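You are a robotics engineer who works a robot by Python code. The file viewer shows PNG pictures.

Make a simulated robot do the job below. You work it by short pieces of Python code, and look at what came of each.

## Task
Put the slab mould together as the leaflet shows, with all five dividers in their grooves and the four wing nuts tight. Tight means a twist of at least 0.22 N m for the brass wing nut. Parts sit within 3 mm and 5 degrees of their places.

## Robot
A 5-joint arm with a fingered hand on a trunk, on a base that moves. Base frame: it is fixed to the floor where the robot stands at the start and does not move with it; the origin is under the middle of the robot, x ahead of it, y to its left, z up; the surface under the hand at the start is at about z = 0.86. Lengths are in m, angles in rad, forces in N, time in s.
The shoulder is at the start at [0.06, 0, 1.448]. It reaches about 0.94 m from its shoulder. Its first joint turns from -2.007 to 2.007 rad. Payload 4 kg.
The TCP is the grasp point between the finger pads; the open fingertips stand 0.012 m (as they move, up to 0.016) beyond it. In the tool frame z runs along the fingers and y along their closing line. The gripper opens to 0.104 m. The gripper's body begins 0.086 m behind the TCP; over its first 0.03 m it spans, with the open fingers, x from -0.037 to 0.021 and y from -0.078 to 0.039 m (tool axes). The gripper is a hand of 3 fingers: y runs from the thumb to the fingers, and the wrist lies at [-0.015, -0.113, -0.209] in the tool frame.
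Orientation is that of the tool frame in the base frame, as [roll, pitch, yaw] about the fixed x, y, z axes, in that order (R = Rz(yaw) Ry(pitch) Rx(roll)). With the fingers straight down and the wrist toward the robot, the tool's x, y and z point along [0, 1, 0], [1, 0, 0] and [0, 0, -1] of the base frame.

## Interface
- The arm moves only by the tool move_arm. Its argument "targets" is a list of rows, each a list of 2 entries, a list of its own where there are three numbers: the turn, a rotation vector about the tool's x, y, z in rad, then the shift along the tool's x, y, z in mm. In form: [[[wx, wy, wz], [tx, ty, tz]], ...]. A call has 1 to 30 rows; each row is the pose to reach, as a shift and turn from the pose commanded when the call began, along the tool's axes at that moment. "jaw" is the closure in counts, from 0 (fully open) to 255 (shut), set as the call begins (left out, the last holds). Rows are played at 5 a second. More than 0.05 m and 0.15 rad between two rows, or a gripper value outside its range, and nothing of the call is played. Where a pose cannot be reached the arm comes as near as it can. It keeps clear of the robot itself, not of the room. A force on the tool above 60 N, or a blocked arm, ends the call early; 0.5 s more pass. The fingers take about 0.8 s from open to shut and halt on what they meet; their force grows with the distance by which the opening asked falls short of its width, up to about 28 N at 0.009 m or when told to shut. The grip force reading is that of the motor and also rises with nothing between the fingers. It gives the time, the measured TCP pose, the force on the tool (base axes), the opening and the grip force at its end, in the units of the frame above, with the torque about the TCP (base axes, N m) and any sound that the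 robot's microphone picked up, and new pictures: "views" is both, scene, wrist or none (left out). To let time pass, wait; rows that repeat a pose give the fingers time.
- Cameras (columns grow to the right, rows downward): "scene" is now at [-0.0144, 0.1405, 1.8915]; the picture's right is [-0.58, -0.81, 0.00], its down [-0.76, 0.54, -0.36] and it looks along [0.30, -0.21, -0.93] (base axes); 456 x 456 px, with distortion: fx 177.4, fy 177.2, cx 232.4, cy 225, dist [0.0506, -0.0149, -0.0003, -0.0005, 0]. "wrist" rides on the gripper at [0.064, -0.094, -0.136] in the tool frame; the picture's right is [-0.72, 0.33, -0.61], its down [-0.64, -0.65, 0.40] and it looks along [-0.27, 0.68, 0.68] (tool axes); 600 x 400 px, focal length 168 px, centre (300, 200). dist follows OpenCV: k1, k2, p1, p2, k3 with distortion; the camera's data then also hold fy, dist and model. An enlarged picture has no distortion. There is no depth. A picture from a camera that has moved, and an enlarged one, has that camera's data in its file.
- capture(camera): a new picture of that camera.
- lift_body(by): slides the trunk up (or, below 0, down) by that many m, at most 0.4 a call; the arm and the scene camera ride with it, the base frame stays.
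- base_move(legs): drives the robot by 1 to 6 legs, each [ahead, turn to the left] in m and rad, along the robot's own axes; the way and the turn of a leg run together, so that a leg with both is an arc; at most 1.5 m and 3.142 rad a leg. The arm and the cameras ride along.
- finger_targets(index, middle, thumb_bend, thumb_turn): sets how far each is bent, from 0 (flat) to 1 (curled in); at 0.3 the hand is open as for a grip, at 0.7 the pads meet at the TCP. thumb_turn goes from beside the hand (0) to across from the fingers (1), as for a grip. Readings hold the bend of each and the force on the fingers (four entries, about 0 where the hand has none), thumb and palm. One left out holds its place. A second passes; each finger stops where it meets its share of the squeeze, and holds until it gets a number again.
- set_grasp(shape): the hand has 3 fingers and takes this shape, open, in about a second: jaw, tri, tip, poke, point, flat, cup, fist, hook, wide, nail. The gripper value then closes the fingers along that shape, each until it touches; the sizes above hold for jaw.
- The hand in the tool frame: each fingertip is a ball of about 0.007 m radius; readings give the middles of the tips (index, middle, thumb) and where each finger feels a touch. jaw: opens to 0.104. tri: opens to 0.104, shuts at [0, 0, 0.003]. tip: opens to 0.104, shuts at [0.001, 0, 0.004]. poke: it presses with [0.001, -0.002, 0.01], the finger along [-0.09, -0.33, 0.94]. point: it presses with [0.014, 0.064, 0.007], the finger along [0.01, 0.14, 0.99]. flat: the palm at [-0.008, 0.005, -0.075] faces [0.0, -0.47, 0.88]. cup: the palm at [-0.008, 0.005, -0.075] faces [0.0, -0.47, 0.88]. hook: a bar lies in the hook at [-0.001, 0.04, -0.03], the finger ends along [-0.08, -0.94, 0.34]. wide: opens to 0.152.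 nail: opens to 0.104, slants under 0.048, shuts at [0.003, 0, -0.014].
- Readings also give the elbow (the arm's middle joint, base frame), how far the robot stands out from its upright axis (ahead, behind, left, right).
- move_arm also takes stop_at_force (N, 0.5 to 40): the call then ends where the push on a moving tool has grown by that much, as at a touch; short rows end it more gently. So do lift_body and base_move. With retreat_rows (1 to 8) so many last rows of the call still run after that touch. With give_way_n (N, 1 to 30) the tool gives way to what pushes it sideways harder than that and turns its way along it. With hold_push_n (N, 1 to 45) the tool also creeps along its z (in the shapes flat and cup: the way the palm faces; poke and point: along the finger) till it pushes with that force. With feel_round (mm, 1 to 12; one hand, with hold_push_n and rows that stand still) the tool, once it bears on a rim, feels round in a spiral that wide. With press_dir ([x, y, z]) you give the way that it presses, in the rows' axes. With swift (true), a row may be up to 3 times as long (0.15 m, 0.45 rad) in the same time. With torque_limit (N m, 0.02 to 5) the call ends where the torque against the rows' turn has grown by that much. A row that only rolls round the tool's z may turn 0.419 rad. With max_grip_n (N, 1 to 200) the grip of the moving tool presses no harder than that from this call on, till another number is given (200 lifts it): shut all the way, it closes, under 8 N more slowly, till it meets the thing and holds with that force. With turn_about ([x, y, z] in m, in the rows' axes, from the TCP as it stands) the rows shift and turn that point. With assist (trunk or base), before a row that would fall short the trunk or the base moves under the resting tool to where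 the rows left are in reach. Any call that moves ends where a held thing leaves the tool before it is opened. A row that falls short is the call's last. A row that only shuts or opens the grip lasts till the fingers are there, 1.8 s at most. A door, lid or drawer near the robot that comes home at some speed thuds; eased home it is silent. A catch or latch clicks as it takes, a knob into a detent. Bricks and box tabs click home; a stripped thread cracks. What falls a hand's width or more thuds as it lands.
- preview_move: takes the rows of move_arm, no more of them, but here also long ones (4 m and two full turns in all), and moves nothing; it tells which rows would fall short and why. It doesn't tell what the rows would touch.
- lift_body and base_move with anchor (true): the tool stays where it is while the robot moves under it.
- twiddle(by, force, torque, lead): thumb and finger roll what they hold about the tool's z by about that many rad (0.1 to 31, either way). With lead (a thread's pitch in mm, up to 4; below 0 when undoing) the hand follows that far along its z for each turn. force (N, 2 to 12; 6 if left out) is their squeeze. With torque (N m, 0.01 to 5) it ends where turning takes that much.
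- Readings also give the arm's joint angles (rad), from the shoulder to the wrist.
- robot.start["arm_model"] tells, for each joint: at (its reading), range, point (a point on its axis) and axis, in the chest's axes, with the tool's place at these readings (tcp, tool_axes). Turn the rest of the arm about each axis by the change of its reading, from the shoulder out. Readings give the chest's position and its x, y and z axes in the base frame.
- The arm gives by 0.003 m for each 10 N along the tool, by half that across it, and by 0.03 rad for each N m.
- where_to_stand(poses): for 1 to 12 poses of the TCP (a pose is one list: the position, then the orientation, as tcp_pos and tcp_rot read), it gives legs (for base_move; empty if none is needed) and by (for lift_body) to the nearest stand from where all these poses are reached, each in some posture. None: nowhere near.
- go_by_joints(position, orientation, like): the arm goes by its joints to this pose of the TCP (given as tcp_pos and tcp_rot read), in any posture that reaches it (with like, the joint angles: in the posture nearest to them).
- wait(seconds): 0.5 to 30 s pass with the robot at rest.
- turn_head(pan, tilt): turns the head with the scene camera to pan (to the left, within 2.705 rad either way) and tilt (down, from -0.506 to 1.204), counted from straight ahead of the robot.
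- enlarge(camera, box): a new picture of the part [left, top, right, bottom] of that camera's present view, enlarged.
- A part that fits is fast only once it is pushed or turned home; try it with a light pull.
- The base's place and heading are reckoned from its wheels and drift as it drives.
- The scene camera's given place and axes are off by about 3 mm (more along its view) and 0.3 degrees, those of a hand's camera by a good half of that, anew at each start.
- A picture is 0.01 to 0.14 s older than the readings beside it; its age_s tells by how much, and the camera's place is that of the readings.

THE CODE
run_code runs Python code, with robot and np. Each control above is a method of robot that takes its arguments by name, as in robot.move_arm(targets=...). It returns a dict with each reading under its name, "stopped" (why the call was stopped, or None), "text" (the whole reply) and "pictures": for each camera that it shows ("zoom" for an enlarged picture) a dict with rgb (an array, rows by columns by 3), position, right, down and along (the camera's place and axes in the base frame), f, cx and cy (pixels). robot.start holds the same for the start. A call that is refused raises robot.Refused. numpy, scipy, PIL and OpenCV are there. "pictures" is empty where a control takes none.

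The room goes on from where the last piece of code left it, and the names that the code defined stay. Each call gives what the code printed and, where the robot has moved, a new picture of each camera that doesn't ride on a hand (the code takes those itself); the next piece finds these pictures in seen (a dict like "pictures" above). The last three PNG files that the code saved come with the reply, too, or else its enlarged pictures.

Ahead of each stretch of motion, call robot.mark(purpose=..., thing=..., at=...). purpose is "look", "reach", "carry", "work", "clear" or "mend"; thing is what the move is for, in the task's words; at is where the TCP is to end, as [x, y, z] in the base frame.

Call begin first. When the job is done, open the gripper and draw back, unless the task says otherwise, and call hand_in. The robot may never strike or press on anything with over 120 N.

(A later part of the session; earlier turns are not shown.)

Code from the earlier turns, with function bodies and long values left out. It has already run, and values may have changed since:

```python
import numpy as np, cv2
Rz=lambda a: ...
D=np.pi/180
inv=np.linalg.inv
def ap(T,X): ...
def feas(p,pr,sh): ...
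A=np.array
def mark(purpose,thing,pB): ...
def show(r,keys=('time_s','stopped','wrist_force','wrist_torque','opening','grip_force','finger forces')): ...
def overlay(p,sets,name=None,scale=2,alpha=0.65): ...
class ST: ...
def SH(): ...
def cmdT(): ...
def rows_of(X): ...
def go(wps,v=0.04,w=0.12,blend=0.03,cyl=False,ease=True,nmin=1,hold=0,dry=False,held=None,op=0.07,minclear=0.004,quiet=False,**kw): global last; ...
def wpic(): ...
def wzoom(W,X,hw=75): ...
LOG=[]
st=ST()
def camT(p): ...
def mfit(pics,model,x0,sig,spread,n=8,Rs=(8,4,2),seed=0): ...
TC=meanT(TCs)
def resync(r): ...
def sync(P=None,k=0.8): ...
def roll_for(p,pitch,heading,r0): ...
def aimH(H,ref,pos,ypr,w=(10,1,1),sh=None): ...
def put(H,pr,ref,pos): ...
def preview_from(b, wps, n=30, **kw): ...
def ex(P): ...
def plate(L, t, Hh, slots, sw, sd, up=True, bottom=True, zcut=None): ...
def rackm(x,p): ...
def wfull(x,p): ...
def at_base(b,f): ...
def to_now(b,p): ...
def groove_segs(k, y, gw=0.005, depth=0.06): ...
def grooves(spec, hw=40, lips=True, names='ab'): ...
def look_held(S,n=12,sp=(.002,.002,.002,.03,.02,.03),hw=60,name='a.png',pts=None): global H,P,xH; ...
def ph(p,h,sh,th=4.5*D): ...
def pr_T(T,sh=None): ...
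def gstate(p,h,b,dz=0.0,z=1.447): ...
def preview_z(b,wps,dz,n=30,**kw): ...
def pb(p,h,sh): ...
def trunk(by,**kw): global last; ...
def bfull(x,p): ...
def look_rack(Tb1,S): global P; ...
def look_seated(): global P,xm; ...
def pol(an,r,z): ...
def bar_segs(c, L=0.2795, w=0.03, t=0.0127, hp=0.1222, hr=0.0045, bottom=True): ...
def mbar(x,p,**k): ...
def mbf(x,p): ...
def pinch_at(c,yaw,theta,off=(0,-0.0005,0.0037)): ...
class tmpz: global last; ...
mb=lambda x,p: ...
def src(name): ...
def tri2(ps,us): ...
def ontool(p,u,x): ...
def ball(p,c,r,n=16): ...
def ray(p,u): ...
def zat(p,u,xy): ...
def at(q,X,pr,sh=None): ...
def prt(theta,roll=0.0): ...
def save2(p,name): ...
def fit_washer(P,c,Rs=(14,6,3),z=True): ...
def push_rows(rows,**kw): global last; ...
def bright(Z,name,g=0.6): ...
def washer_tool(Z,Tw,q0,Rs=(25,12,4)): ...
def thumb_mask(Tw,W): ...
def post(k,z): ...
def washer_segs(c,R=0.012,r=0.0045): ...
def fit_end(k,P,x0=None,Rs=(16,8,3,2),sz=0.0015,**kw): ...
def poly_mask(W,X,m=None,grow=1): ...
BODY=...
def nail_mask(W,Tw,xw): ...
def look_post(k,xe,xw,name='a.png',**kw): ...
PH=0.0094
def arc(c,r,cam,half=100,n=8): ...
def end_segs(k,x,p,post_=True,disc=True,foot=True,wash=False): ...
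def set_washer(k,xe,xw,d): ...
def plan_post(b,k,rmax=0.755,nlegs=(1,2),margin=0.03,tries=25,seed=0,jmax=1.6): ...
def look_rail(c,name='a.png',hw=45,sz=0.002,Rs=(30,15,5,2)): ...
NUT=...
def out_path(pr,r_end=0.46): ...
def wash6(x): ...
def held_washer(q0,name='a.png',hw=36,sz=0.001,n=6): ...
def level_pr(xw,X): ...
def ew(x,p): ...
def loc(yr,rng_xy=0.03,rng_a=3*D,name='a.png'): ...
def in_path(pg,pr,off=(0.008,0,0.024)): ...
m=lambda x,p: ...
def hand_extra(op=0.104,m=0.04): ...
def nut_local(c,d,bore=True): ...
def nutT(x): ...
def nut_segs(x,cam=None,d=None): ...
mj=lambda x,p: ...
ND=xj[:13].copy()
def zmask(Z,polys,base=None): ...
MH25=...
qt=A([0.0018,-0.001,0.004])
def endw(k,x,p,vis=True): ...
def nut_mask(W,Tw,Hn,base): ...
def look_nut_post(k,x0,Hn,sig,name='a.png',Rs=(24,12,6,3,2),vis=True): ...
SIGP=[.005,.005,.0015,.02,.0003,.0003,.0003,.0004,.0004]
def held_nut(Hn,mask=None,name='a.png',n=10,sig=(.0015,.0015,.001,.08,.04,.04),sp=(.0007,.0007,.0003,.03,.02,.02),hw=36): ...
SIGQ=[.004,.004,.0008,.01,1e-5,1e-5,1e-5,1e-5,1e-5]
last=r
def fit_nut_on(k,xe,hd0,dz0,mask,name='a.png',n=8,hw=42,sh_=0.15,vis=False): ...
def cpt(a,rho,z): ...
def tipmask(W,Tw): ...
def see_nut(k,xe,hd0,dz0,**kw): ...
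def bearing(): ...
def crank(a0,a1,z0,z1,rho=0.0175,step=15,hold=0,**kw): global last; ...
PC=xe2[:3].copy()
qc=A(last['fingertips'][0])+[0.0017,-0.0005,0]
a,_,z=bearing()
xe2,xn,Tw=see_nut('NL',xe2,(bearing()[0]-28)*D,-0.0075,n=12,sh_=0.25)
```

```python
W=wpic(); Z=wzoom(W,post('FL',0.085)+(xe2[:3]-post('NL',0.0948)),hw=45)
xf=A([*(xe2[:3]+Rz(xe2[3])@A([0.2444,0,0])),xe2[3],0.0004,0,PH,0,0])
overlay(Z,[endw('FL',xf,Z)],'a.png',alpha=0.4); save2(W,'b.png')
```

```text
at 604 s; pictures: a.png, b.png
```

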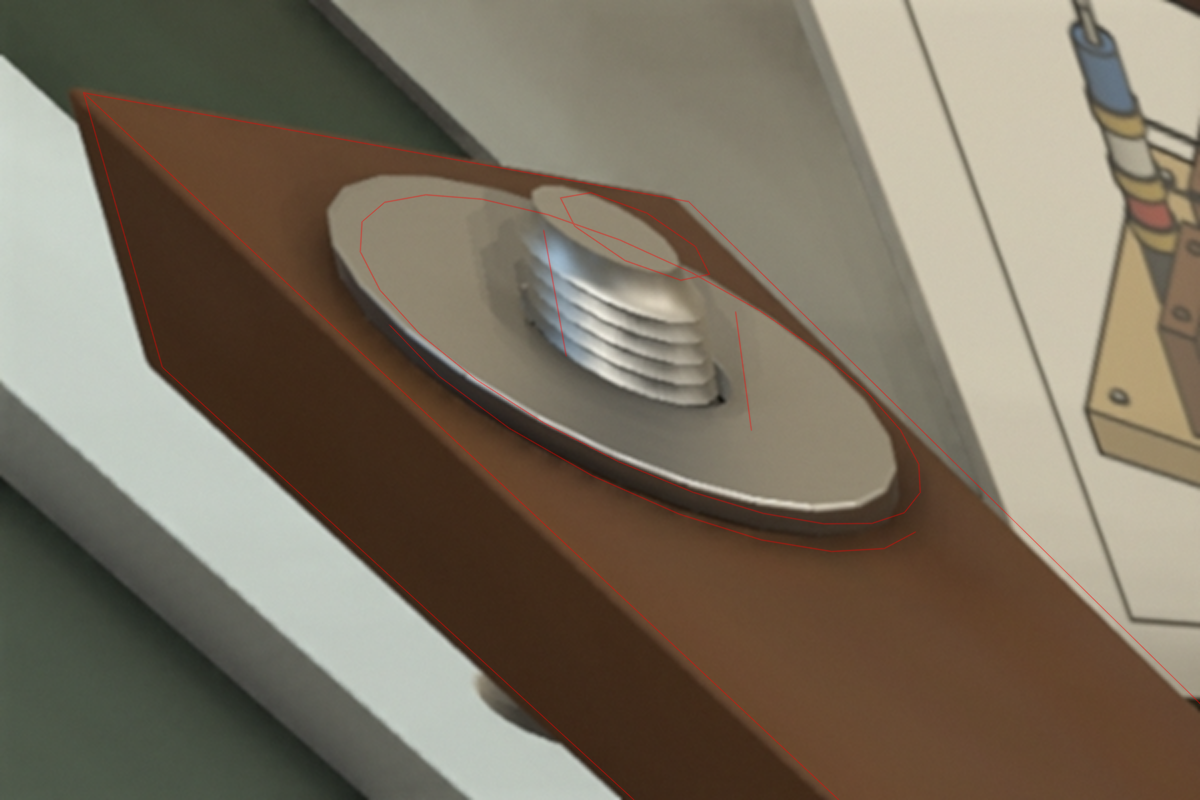

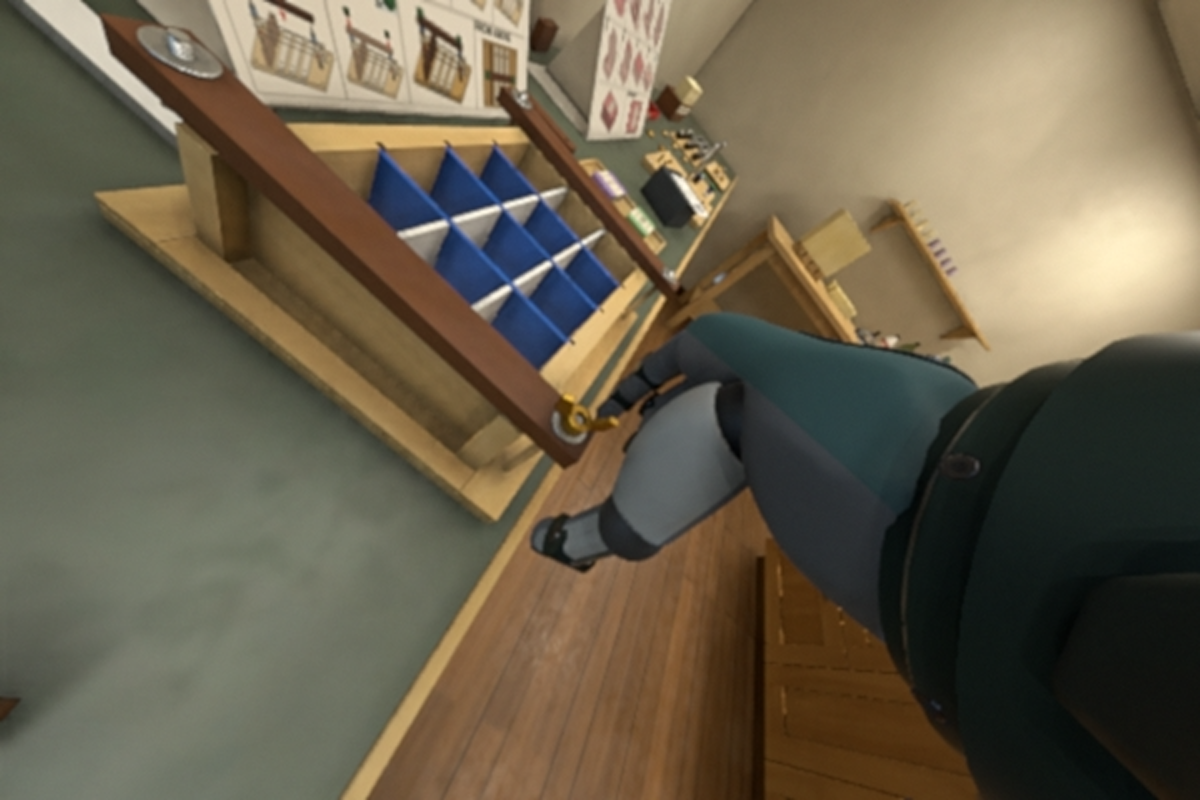

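```python
SEAT={'NL':(xe2.copy(),xn.copy())}
mark('clear','wing nut',st.p+[0,0,0.04]); sh=SH()
v=ap(cmdT(),qc)-PC; a=np.arctan2(v[1],v[0])/D; back=cpt(a+12,0.018,v[2])-(PC+v)
r=go([(st.p+back,None),(st.p+back+[0,0,0.03],None)],v=0.015,op=0.063,quiet=True,blend=0.002,ease=False)
mark('reach','wing nut',NUT['N2'][:3])
def to_nut(k,first):
    global W,Tw,Z
    pg,pr=at(qt,NUT[k][:3]+[0,0,0.0085],prt(1.5)); v=pg-sh; an=np.arctan2(v[1],v[0])/D
    wps=first+[(pol(-40,0.585,1.02),pr),(pol(-20,0.555,0.98),pr),(pg+[0,-0.012,0.06],pr),(pg+[0,0,0.028],pr)]
    r=go(wps,v=0.045,cyl=True,op=0.03,blend=0.02,jaw=186)
    W=wpic(); Tw=camT(W)@inv(TC); Z=wzoom(W,NUT[k][:3]+[0,0,0.01],hw=48); Z['mask']=MH25
    Sl=nut_local(ap(inv(nutT(NUT[k])),Z['position']),ND); m=lambda x,p:ap(nutT(x),Sl)
    NUT[k]=mfit([Z],m,NUT[k],[.003,.003,.0005,.1],[.0015,.0015,0,.05],n=10,Rs=(16,8,3))
    overlay(Z,[m(NUT[k],Z)],'a.png',alpha=0.4)
to_nut('N2',[(pol(-66,0.64,1.04),prt(1.5))])
```

```text
rows 22 Lmax 0.551 qmin [-0.51  0.79  1.54 -0.45 -0.  ] qmax [ 0.88  1.02  1.95 -0.03  0.  ] {'mould leaflet': 0.029, 'wall': 0.058, 'frame': 0.055}
tcp [0.6586 0.7246 0.9124] rpy [-0.   -1.7  -4.73] base [0.0665 0.7863] -33.79 chest z 1.3101 {'time_s': 610.3, 'stopped': None, 'wrist_force': [0.2, -0.3, 0.5], 'wrist_torque': [0.0, 0.02, 0.0], 'opening': 0.0262, 'grip_force': 0.0, 'finger forces': [0.1, 0.0, 0.1, 0.0, 0.0, 0.0]}
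   joints allow a turn about the tool's z of : [0.0, 0.0]
  meas-cmd mm [ 1.4 -1.9  1.7] deg [-0.02 -0.19 -0.39] q [-0.51   1.021  1.892 -0.449  0.003]
scores [27, 27, 27, 27, 27, 20, 10, 9, 8, 8]
fit [ 0.6565  0.7307  0.8699 -1.0626] sd [0.0002 0.0002 0.0004 0.0041] n 48 inl 35 med 0.39
at 610 s; pictures: scene, a.png
```

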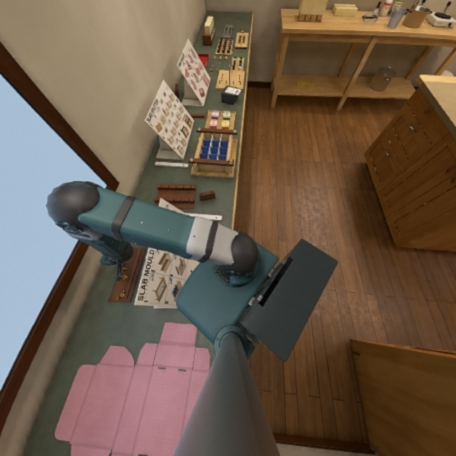

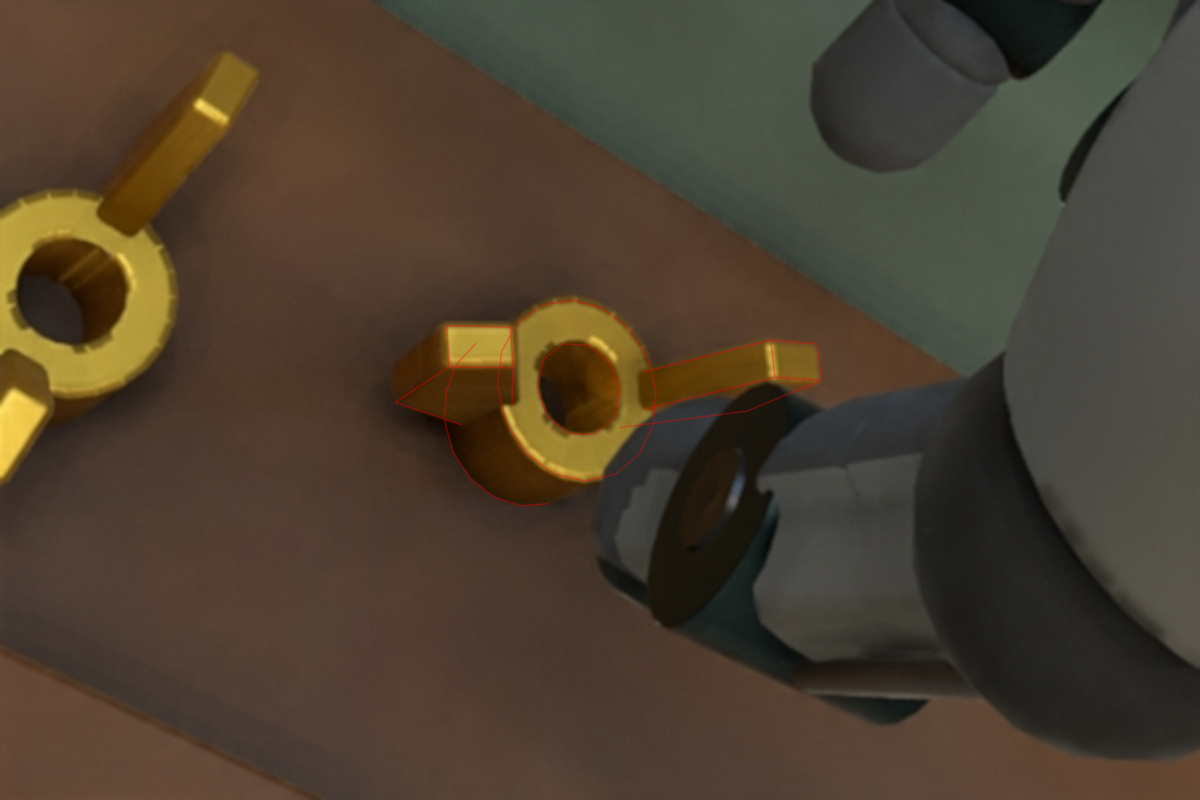

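```python
qt=A([0.0012,-0.0018,0.0032])
def pick_nut(k,pr=None,dest='FL'):
    global W,Tw,Z
    st.p=Tw[:3,3].copy(); pr=prt(1.5) if pr is None else pr
    pg,pr=at(qt,NUT[k][:3]+[0,0,0.0085],pr)
    r=go([(pg+[0,0,0.016],pr),(pg,pr)],v=0.007,op=0.026,blend=0.003,minclear=-0.012)
    W=wpic(); Tw=camT(W)@inv(TC); Z=wzoom(W,ap(Tw,qt),hw=42); Z['mask']=MH25
    Sl=nut_local(ap(inv(nutT(NUT[k])),Z['position']),ND); m=lambda x,p:ap(nutT(x),Sl)
    x=mfit([Z],m,NUT[k],[.002,.002,.001,.05],[.001,.001,0,.03],n=6,Rs=(14,6,3)); q=ap(inv(Tw),x[:3]+[0,0,0.0085]); print(q)
    overlay(Z,[m(x,Z)],'b.png',alpha=0.4); e=q-qt
    if np.abs(e).max()>0.003: raise Exception('off')
    e[2]=min(e[2],0.0008); dv=Tw[:3,:3]@e
    r=go([(st.p+dv,None)],jaw=255,max_grip_n=8,quiet=True); show(r)
    mark('carry','wing nut',post(dest,0.10))
    r=go([(st.p+[0,0,0.04],None)],v=0.012,op=0.026,minclear=-0.012)
    Hn=inv(Tw)@nutT(x); Hn[:3,3]-=e
    return held_nut(Hn)
Hn,W,Tw=pick_nut('N2')
```

```text
rows 7 Lmax 0.478 qmin [-0.52  1.03  1.85 -0.48 -0.  ] qmax [-0.51  1.11  1.89 -0.44  0.  ] {'mould leaflet': 0.03, 'wall': 0.056, 'frame': 0.07}
tcp [0.6579 0.7291 0.881 ] rpy [ 0.06 -1.64 -4.27] base [0.0665 0.7863] -33.79 chest z 1.3101 {'time_s': 611.9, 'stopped': None, 'wrist_force': [0.4, 0.5, 0.2], 'wrist_torque': [0.0, 0.02, 0.0], 'opening': 0.0262, 'grip_force': 0.0, 'finger forces': [0.1, 0.0, 0.1, 0.0, 0.0, 0.1]}
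   joints allow a turn about the tool's z of : [0.0, 0.0]
  meas-cmd mm [-0.2 -0.4 -0.6] deg [ 0.05 -0.14 -0.25] q [-0.518  1.105  1.85  -0.489  0.003]
scores [23, 23, 23, 23, 23, 23]
fit [ 0.6561  0.7303  0.8702 -1.0594] sd [0.0004 0.0003 0.0007 0.0035] n 50 inl 31 med 0.58
[ 0.0002 -0.0012  0.0042]
tcp [0.6578 0.7286 0.8821] rpy [ 0.11 -1.58 -4.33] base [0.066  0.7864] -33.79 chest z 1.3102 {'time_s': 612.6, 'stopped': None, 'wrist_force': [-0.1, 0.9, 3.5], 'wrist_torque': [0.07, 0.03, -0.02], 'opening': 0.0091, 'grip_force': 1.5, 'finger forces': [1.4, 0.0, 0.1, 0.0, 4.0, 0.1]}
   touch : [[0.0005, 0.0076, 0.0053], None, [0.0028, -0.0158, 0.0095]]
   joints allow a turn about the tool's z of : [0.0, 0.0]
rows 5 Lmax 0.477 qmin [-0.52  1.    1.85 -0.48  0.  ] qmax [-0.52  1.09  1.91 -0.44  0.  ] {'mould leaflet': 0.031, 'wall': 0.057, 'frame': 0.066}
tcp [0.6577 0.7282 0.9213] rpy [ 0.11 -1.7  -4.33] base [0.0665 0.7863] -33.79 chest z 1.3101 {'time_s': 614.0, 'stopped': None, 'wrist_force': [0.6, 0.7, 0.0], 'wrist_torque': [-0.01, 0.01, 0.0], 'opening': 0.011, 'grip_force': 3.9, 'finger forces': [3.6, 0.0, 0.0, 0.0, 3.6, 0.0]}
   touch : [[-0.0008, 0.006, 0.0034], None, [-0.0008, -0.0098, 0.0033]]
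   joints allow a turn about the tool's z of : [0.0, 0.0]
  meas-cmd mm [-0.9 -0.1  0.5] deg [ 0.1 -0.2 -0.2] q [-0.517  0.995  1.916 -0.443  0.002]
nut [20, 18, 18, 16, 16] foot in hand [ 0.6 -2.5 11.8] axis [-0.005 -0.001  1.   ] hd -62 tilt [ 1.3 -1. ]
at 614 s; pictures: scene, b.png, a.png
```

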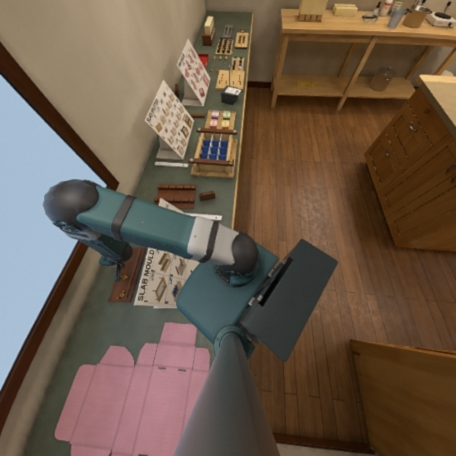

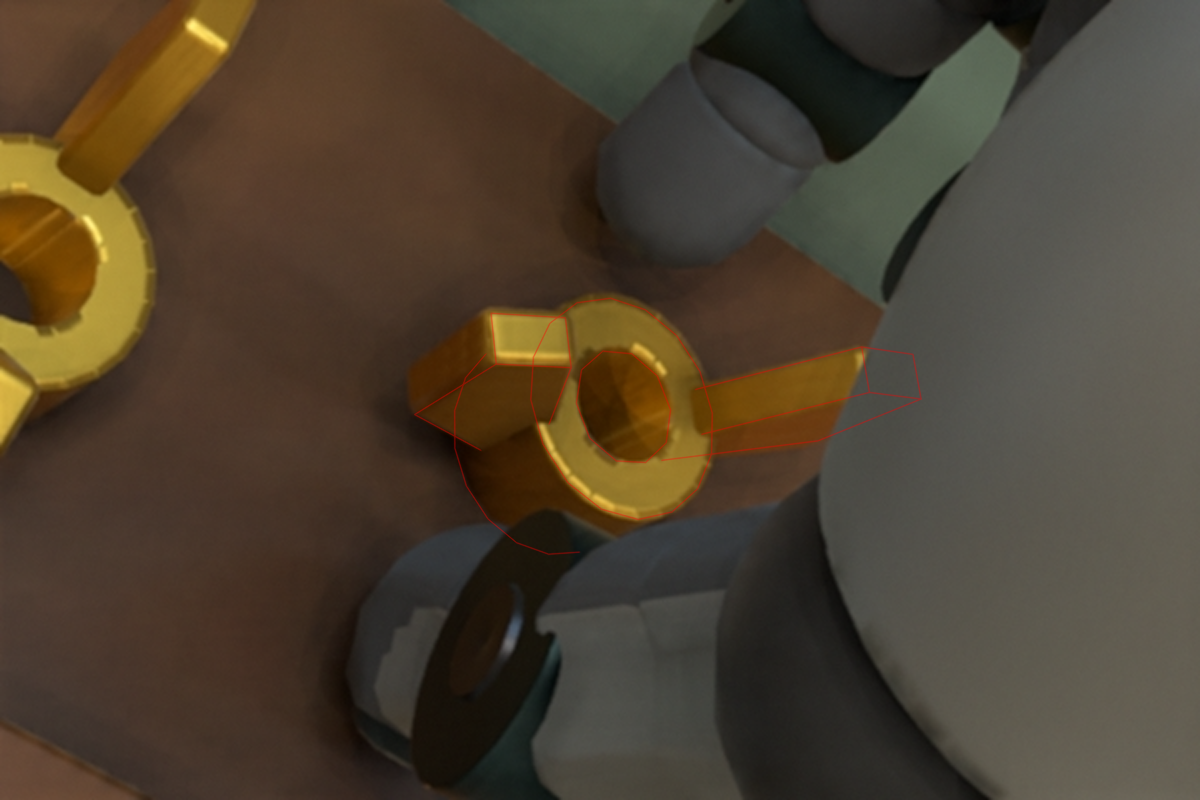

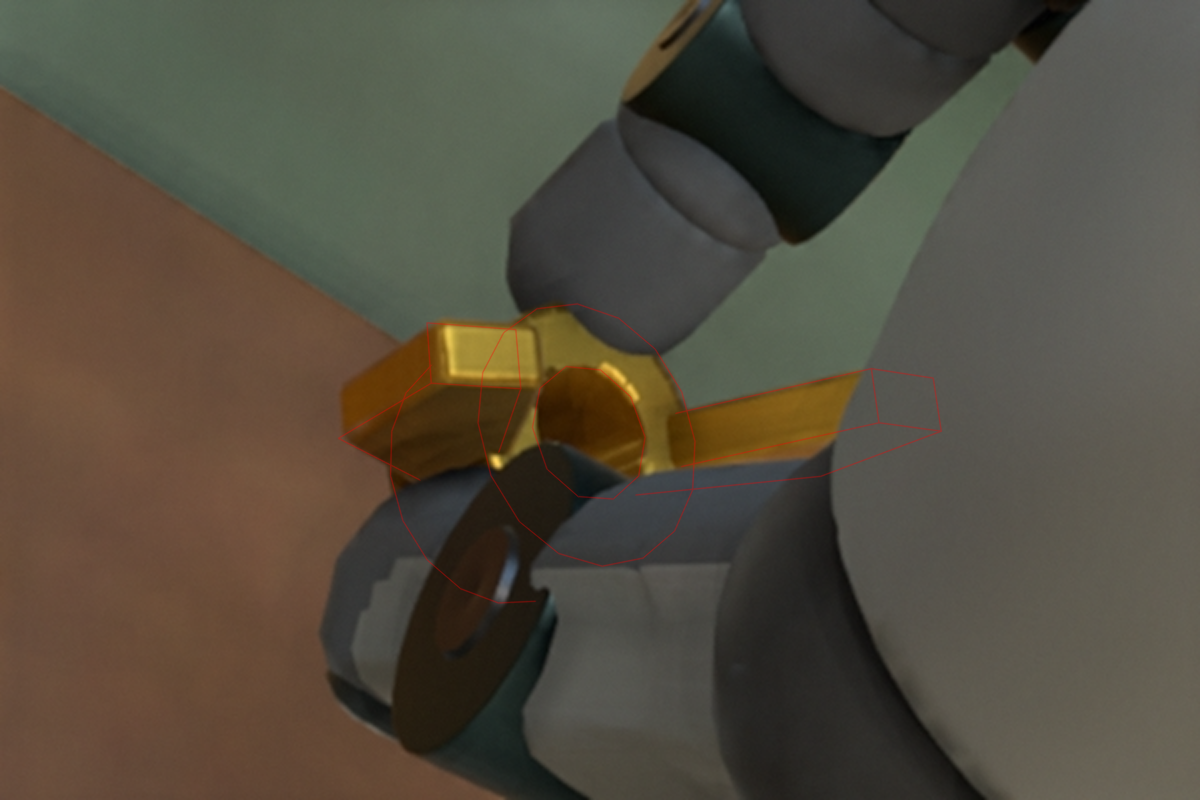

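```python
H2,W,Tw=held_nut(Hn,n=24,sig=(.002,.002,.0012,.1,.1,.1),sp=(.0008,.0008,.0004,.05,.06,.06))
```

```text
nut [21, 20, 20, 19, 18] foot in hand [ 1.  -3.1 11.3] axis [ 0.028 -0.031  0.999] hd -61 tilt [0.9 1.5]
at 614 s; pictures: a.png
```

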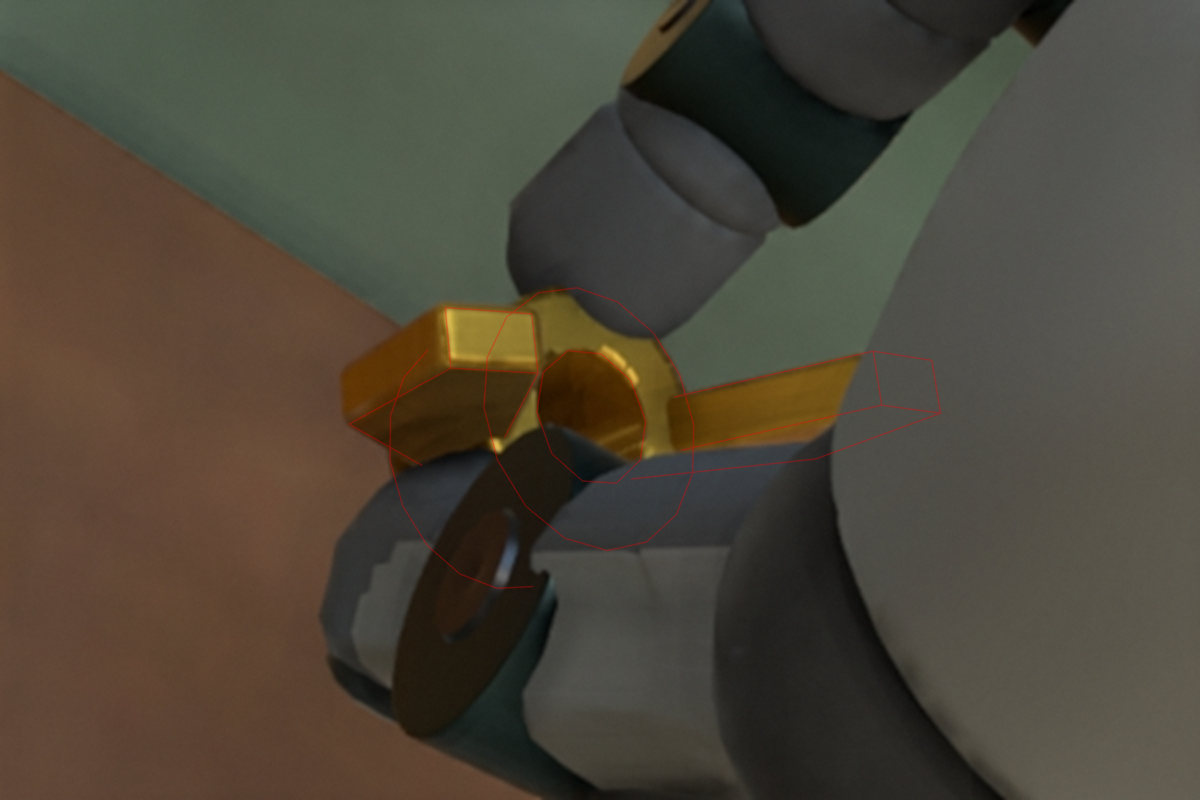

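```python
Hn=H2; sh=SH()
pa,pra=at(Hn[:3,3],post('FL',0.0948+0.030)+[-0.001,-0.002,0],prt(1.8,-0.02))
print((feas(pa,pra,sh)@Hn)[:3,2].round(3))
wps=[(A([st.p[0],st.p[1]-0.02,0.97]),pra),(pol(-22,0.56,1.01),pra),(pol(-42,0.62,1.04),pra),(pa+[0.01,0.02,0.025],pra),(pa,pra)]
r=go(wps,v=0.04,cyl=True,op=0.02)
xe,Hn,d=look_nut_post('FL',A([*post('FL',0.0948)+[-0.001,-0.002,0],0,0.0004,0.0,PH,0,0]),Hn,SIGP)
```

```text
[-0.014 -0.006  1.   ]
rows 21 Lmax 0.648 qmin [-0.51  0.78  0.98 -0.42 -0.02] qmax [ 0.56  1.21  1.97  0.28 -0.01] {'mould leaflet': 0.045, 'wall': 0.059, 'frame': 0.053}
tcp [0.4329 0.0625 1.0102] rpy [ -0.69  -1.64 -65.61] base [0.0664 0.786 ] -33.79 chest z 1.3101 {'time_s': 618.7, 'stopped': None, 'wrist_force': [-0.9, -0.1, 0.2], 'wrist_torque': [0.01, -0.02, 0.02], 'opening': 0.0123, 'grip_force': 3.9, 'finger forces': [3.7, 0.1, 0.1, 0.1, 3.7, 0.0]}
   touch : [[0.0007, 0.0062, 0.0036], None, [0.0004, -0.0091, 0.0031]]
   joints allow a turn about the tool's z of : [0.0, 0.0]
  meas-cmd mm [-4.6  0.  -4. ] deg [ 0.15  0.04 -0.45] q [ 0.569  1.21   0.99   0.269 -0.019]
nut [18, 18, 18, 17, 17] foot in hand [ 1.3 -3.3 11. ] axis [ 0.031 -0.021  0.999] hd -124 tilt [1.  0.6]
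fit [ 0.4375  0.0646  0.972  -0.0119  0.0005 -0.0005  0.009   0.0003 -0.0003] sd [0.0001 0.0003 0.0004 0.0006 0.0001 0.0002 0.0002 0.0001 0.0002] n 212 inl 201 med 0.16
post - nut foot mm [  5.4  -0.8 -28. ]
at 619 s; pictures: scene, a.png
```

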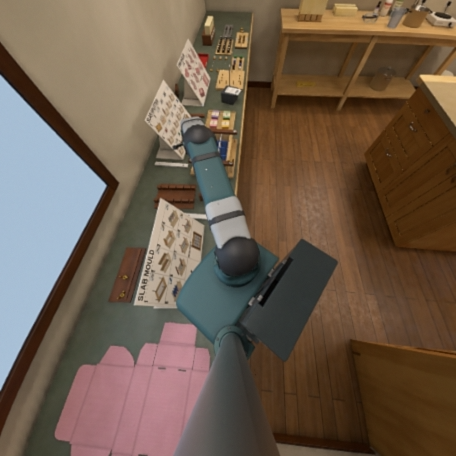

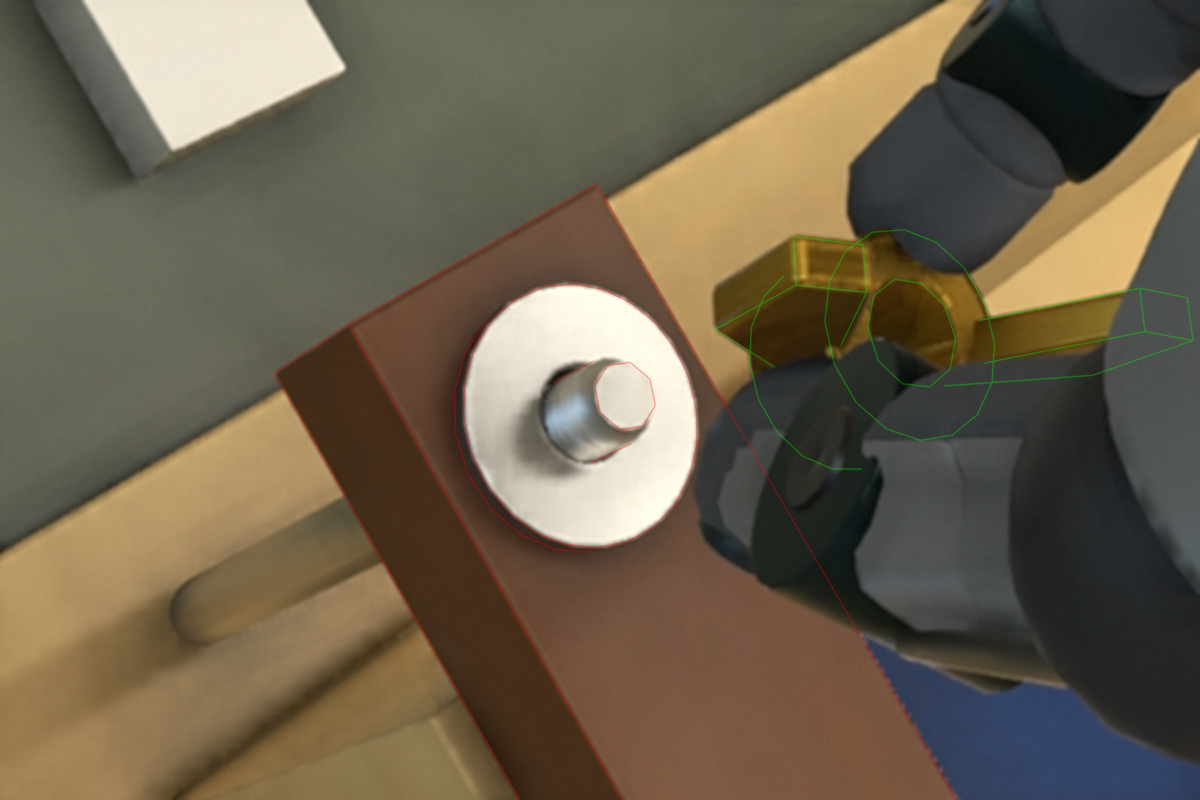

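```python
BIAS=A([-0.00034,0.00049,0.0008])
def set_nut(k,xe,Hn,d):
    d=d-cmdT()[:3,:3]@BIAS
    r=go([(st.p+[d[0],d[1],d[2]*0.5],None),(st.p+[d[0],d[1],d[2]+0.0025],None)],v=0.008,op=0.02,blend=0.004,quiet=True)
    xe2,Hn,d=look_nut_post(k,xe,Hn,SIGQ,Rs=(14,6,3,2),vis=False,name='b.png'); d=d-cmdT()[:3,:3]@BIAS
    mark('work','wing nut',st.p+[0,0,-0.005])
    r=go([(st.p+[d[0],d[1],-0.0007],None),(st.p+[d[0],d[1],d[2]-0.0035],None)],v=0.0012,op=0.02,stop_at_force=2.5,ease=False,blend=0.0003,quiet=True); print(r['stopped'],r['wrist_force'])
    r=push_rows([[[0,0,0],[0,0,0.0]]]*4,hold_push_n=2.5)
    xe2,Hn,d=look_nut_post(k,xe2,Hn,SIGQ,Rs=(12,6,3,2),vis=False); print('with bias',((d-cmdT()[:3,:3]@BIAS)*1000).round(1))
    return xe2,Hn,d
xe2,Hn,d=set_nut('FL',xe,Hn,d)
```

```text
nut [18, 18, 18, 17, 17] foot in hand [ 1.6 -3.4 10.6] axis [ 0.043 -0.029  0.999] hd -124 tilt [1.  1.6]
fit [ 0.4367  0.0631  0.9722 -0.0115  0.0005 -0.0005  0.009   0.0003 -0.0003] sd [0.     0.0002 0.0003 0.0006 0.     0.     0.     0.     0.    ] n 138 inl 137 med 0.08
post - nut foot mm [-0.8 -0.8 -5.2]
stopped in row 7: the force on the tool changed by as much as was asked; the commanded pose now lies on the row's line, as far along as the tool got [0.2, 0.0, 1.8]
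tcp [0.4387 0.0632 0.982 ] rpy [ -0.63  -1.75 -65.33] base [0.0664 0.7866] -33.79 chest z 1.3101 {'time_s': 623.3, 'stopped': None, 'wrist_force': [1.7, 1.3, 3.5], 'wrist_torque': [-0.02, -0.05, -0.01], 'opening': 0.0106, 'grip_force': 7.7, 'finger forces': [7.0, 0.0, 0.0, 0.1, 8.7, 0.0]}
   mean force : [0.97, 0.94, 1.73]
   touch : [[-0.0004, 0.0064, 0.0046], None, [0.0011, -0.0109, 0.0026]]
   joints allow a turn about the tool's z of : [0.0, 0.0]
nut [19, 18, 18, 17, 17] foot in hand [ 1.7 -4.  10.3] axis [ 0.02  -0.026  0.999] hd -125 tilt [0.4 0.4]
fit [ 0.4373  0.0636  0.9722 -0.0109  0.0005 -0.0005  0.009   0.0003 -0.0003] sd [0.     0.0002 0.0003 0.0007 0.     0.     0.     0.     0.    ] n 128 inl 124 med 0.13
post - nut foot mm [-0.4 -1.5  0.5]
with bias [-0.3 -0.9  1.2]
at 623 s; pictures: scene, b.png, a.png
```

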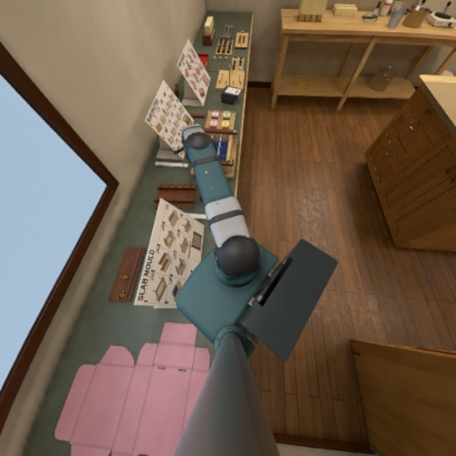

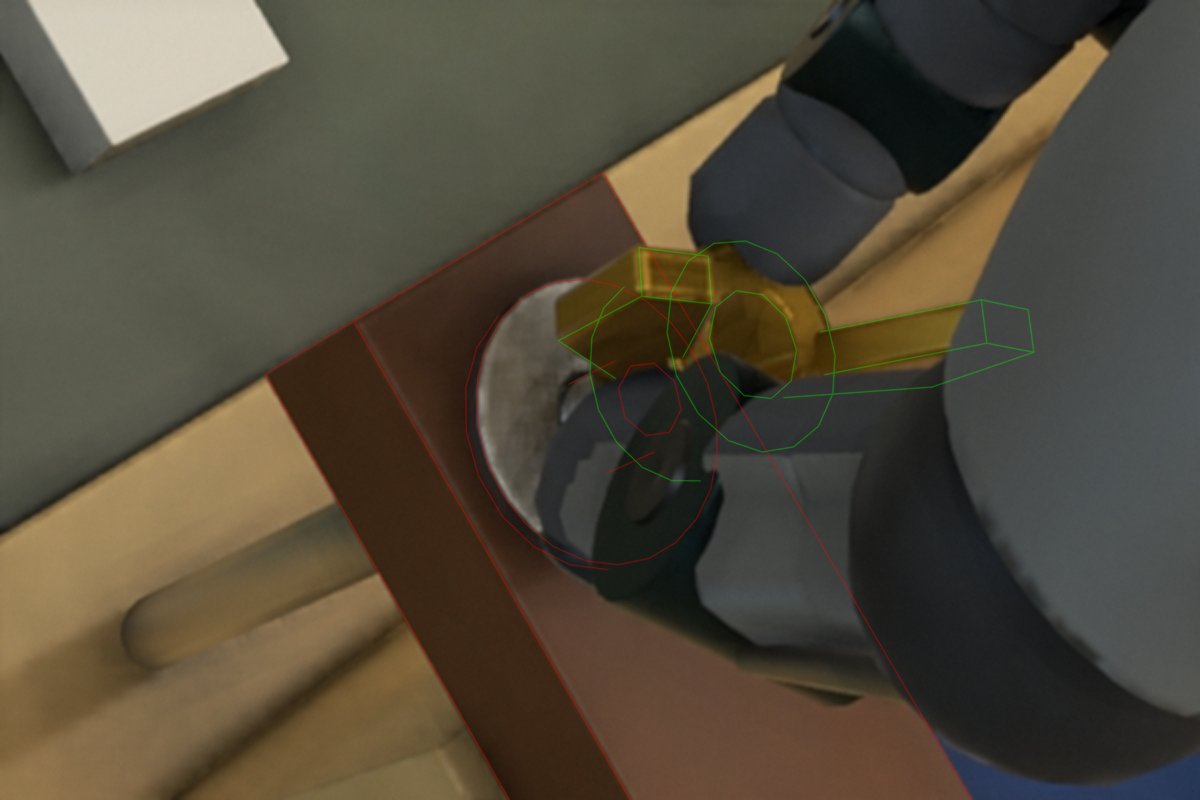

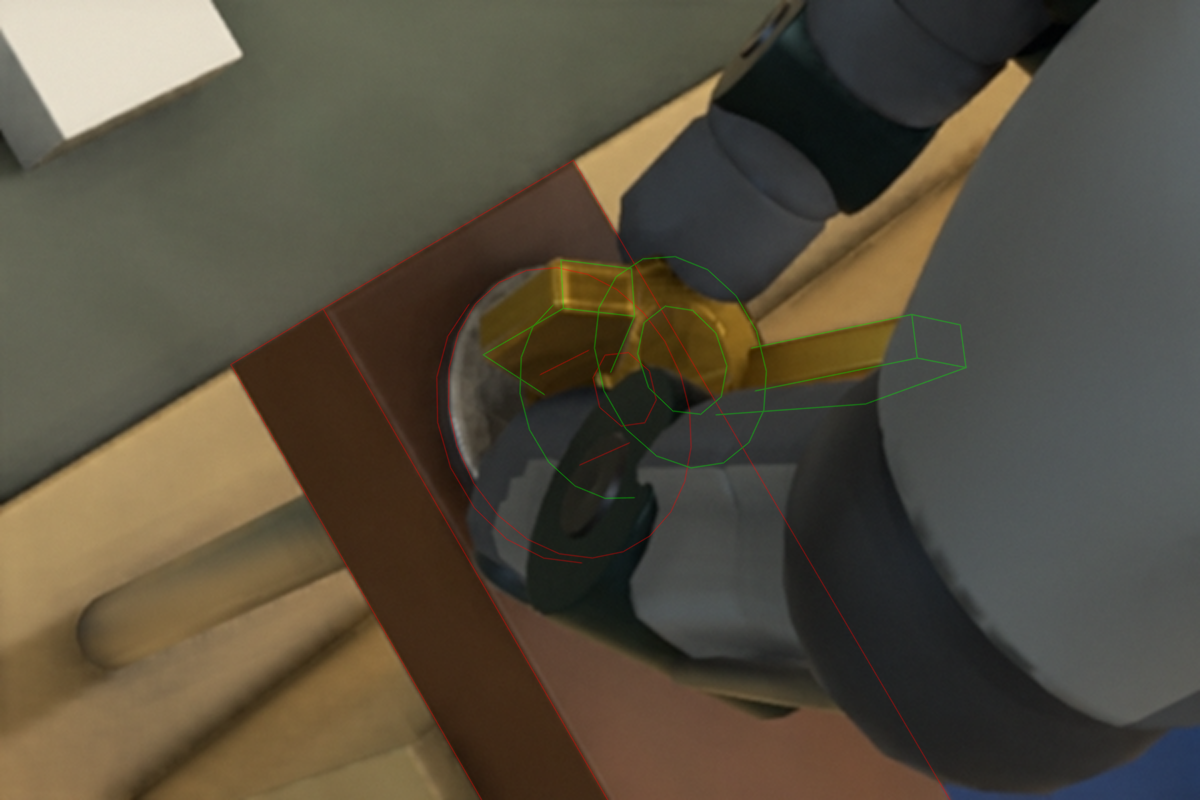

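```python
BIAS=BIAS*1.8
r=go([(st.p+[0,0,0.0022],None)],v=0.0011,op=0.02,ease=False,hold=3,quiet=True); show(r)
xe3,H3,d3=look_nut_post('FL',xe2,Hn,SIGQ,Rs=(12,6,3,2),vis=False)
```

```text
tcp [0.4388 0.0635 0.9828] rpy [ -0.52  -1.7  -65.33] base [0.0665 0.7861] -33.79 chest z 1.3101 {'time_s': 624.4, 'stopped': None, 'wrist_force': [0.8, 0.3, -1.3], 'wrist_torque': [-0.02, 0.0, 0.01], 'opening': 0.0097, 'grip_force': 7.9, 'finger forces': [6.8, 0.0, 0.0, 0.0, 7.3, 0.0]}
   mean force : [0.58, -0.15, -0.75]
   touch : [[-0.0001, 0.0057, 0.0043], None, [0.0003, -0.0098, 0.0035]]
   joints allow a turn about the tool's z of : [0.0, 0.0]
nut [19, 18, 17, 17, 17] foot in hand [ 1.7 -4.5 10.2] axis [ 0.023 -0.033  0.999] hd -124 tilt [0.2 0.7]
fit [ 0.4375  0.0637  0.9733 -0.0103  0.0005 -0.0005  0.009   0.0003 -0.0003] sd [0.     0.0002 0.0003 0.0007 0.     0.     0.     0.     0.    ] n 129 inl 128 med 0.10
post - nut foot mm [-0.5 -2.5 -0.7]
at 624 s; pictures: scene, a.png
```

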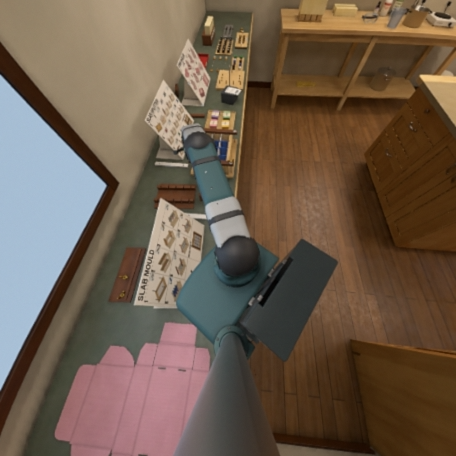

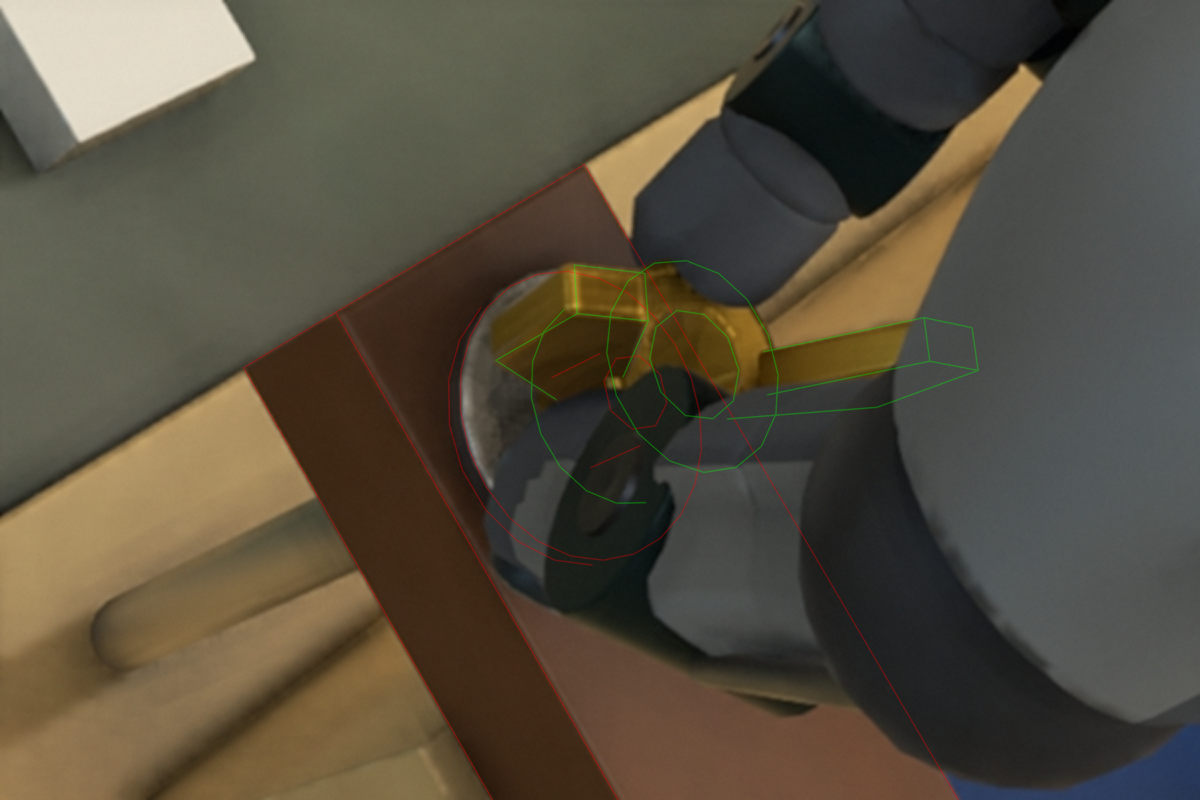

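```python
def start_crank(k,xe,hd):
    global PC,qc
    W=wpic(); Tw=camT(W)@inv(TC); st.p=Tw[:3,3].copy(); PC=xe[:3].copy(); qc=A([0.0013,0.0375,0.004])
    y=Tw[:3,1]; a=np.arctan2(y[1],y[0])/D
    p,pr=at(qc,cpt(a,0.022,0.0125),prt(2.0))
    r=go([(p,pr)],v=0.008,op=0.063,jaw=100,nmin=4,quiet=True); print(r['stopped'])
    xe,xn,Tw=see_nut(k,xe,hd,-0.002,name='b.png')
    st.p=Tw[:3,3].copy(); PC=xe[:3].copy(); qc=A(last['fingertips'][0])+[0.0017,-0.0005,0]; print(bearing())
    return xe,xn
xe2,xn=start_crank('FL',xe3,-124*D)
if 0.0012<-xn[0]<0.0032 and np.abs(xn[2:4]).max()<3.5*D:
    a=bearing()[0]
    r=crank(a,a-360,0.0125,0.0112,step=15,stop_at_force=4.5); print(bearing())
    xe2,xn,Tw=see_nut('FL',xe2,(bearing()[0]-28)*D,-0.0032,n=12,sh_=0.25)
```

```text
None
scores [32, 30, 30, 30] foot below tip 1.7 mm heading -125.1 tilt [ 0.4 -0.8] off [-0.2  0.1] post [0.4361 0.0645 0.9716]
(np.float64(-66.4233471706371), np.float64(0.02448877976633547), np.float64(0.012610336764449781))
tcp [0.4286 0.085  0.9861] rpy [ -0.23  -1.87 -65.74] base [0.0667 0.7862] -33.79 chest z 1.3101 {'time_s': 631.0, 'stopped': None, 'wrist_force': [2.3, 0.0, 0.7], 'wrist_torque': [0.01, 0.01, 0.11], 'opening': 0.0655, 'grip_force': 0.0, 'finger forces': [2.0, 0.0, 0.1, 0.1, 0.0, 0.1]}
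   touch : [[-0.0048, 0.0387, 0.0042], None, None]
   joints allow a turn about the tool's z of : [0.0, 0.0]
(np.float64(-66.42334717022915), np.float64(0.017499999999993722), np.float64(0.011200000000000099))
scores [26, 25, 24, 24] foot below tip 2.8 mm heading -87.1 tilt [-0.4 -1.2] off [0.1 0. ] post [0.4377 0.0633 0.9722]
at 631 s; pictures: scene, b.png, a.png
```

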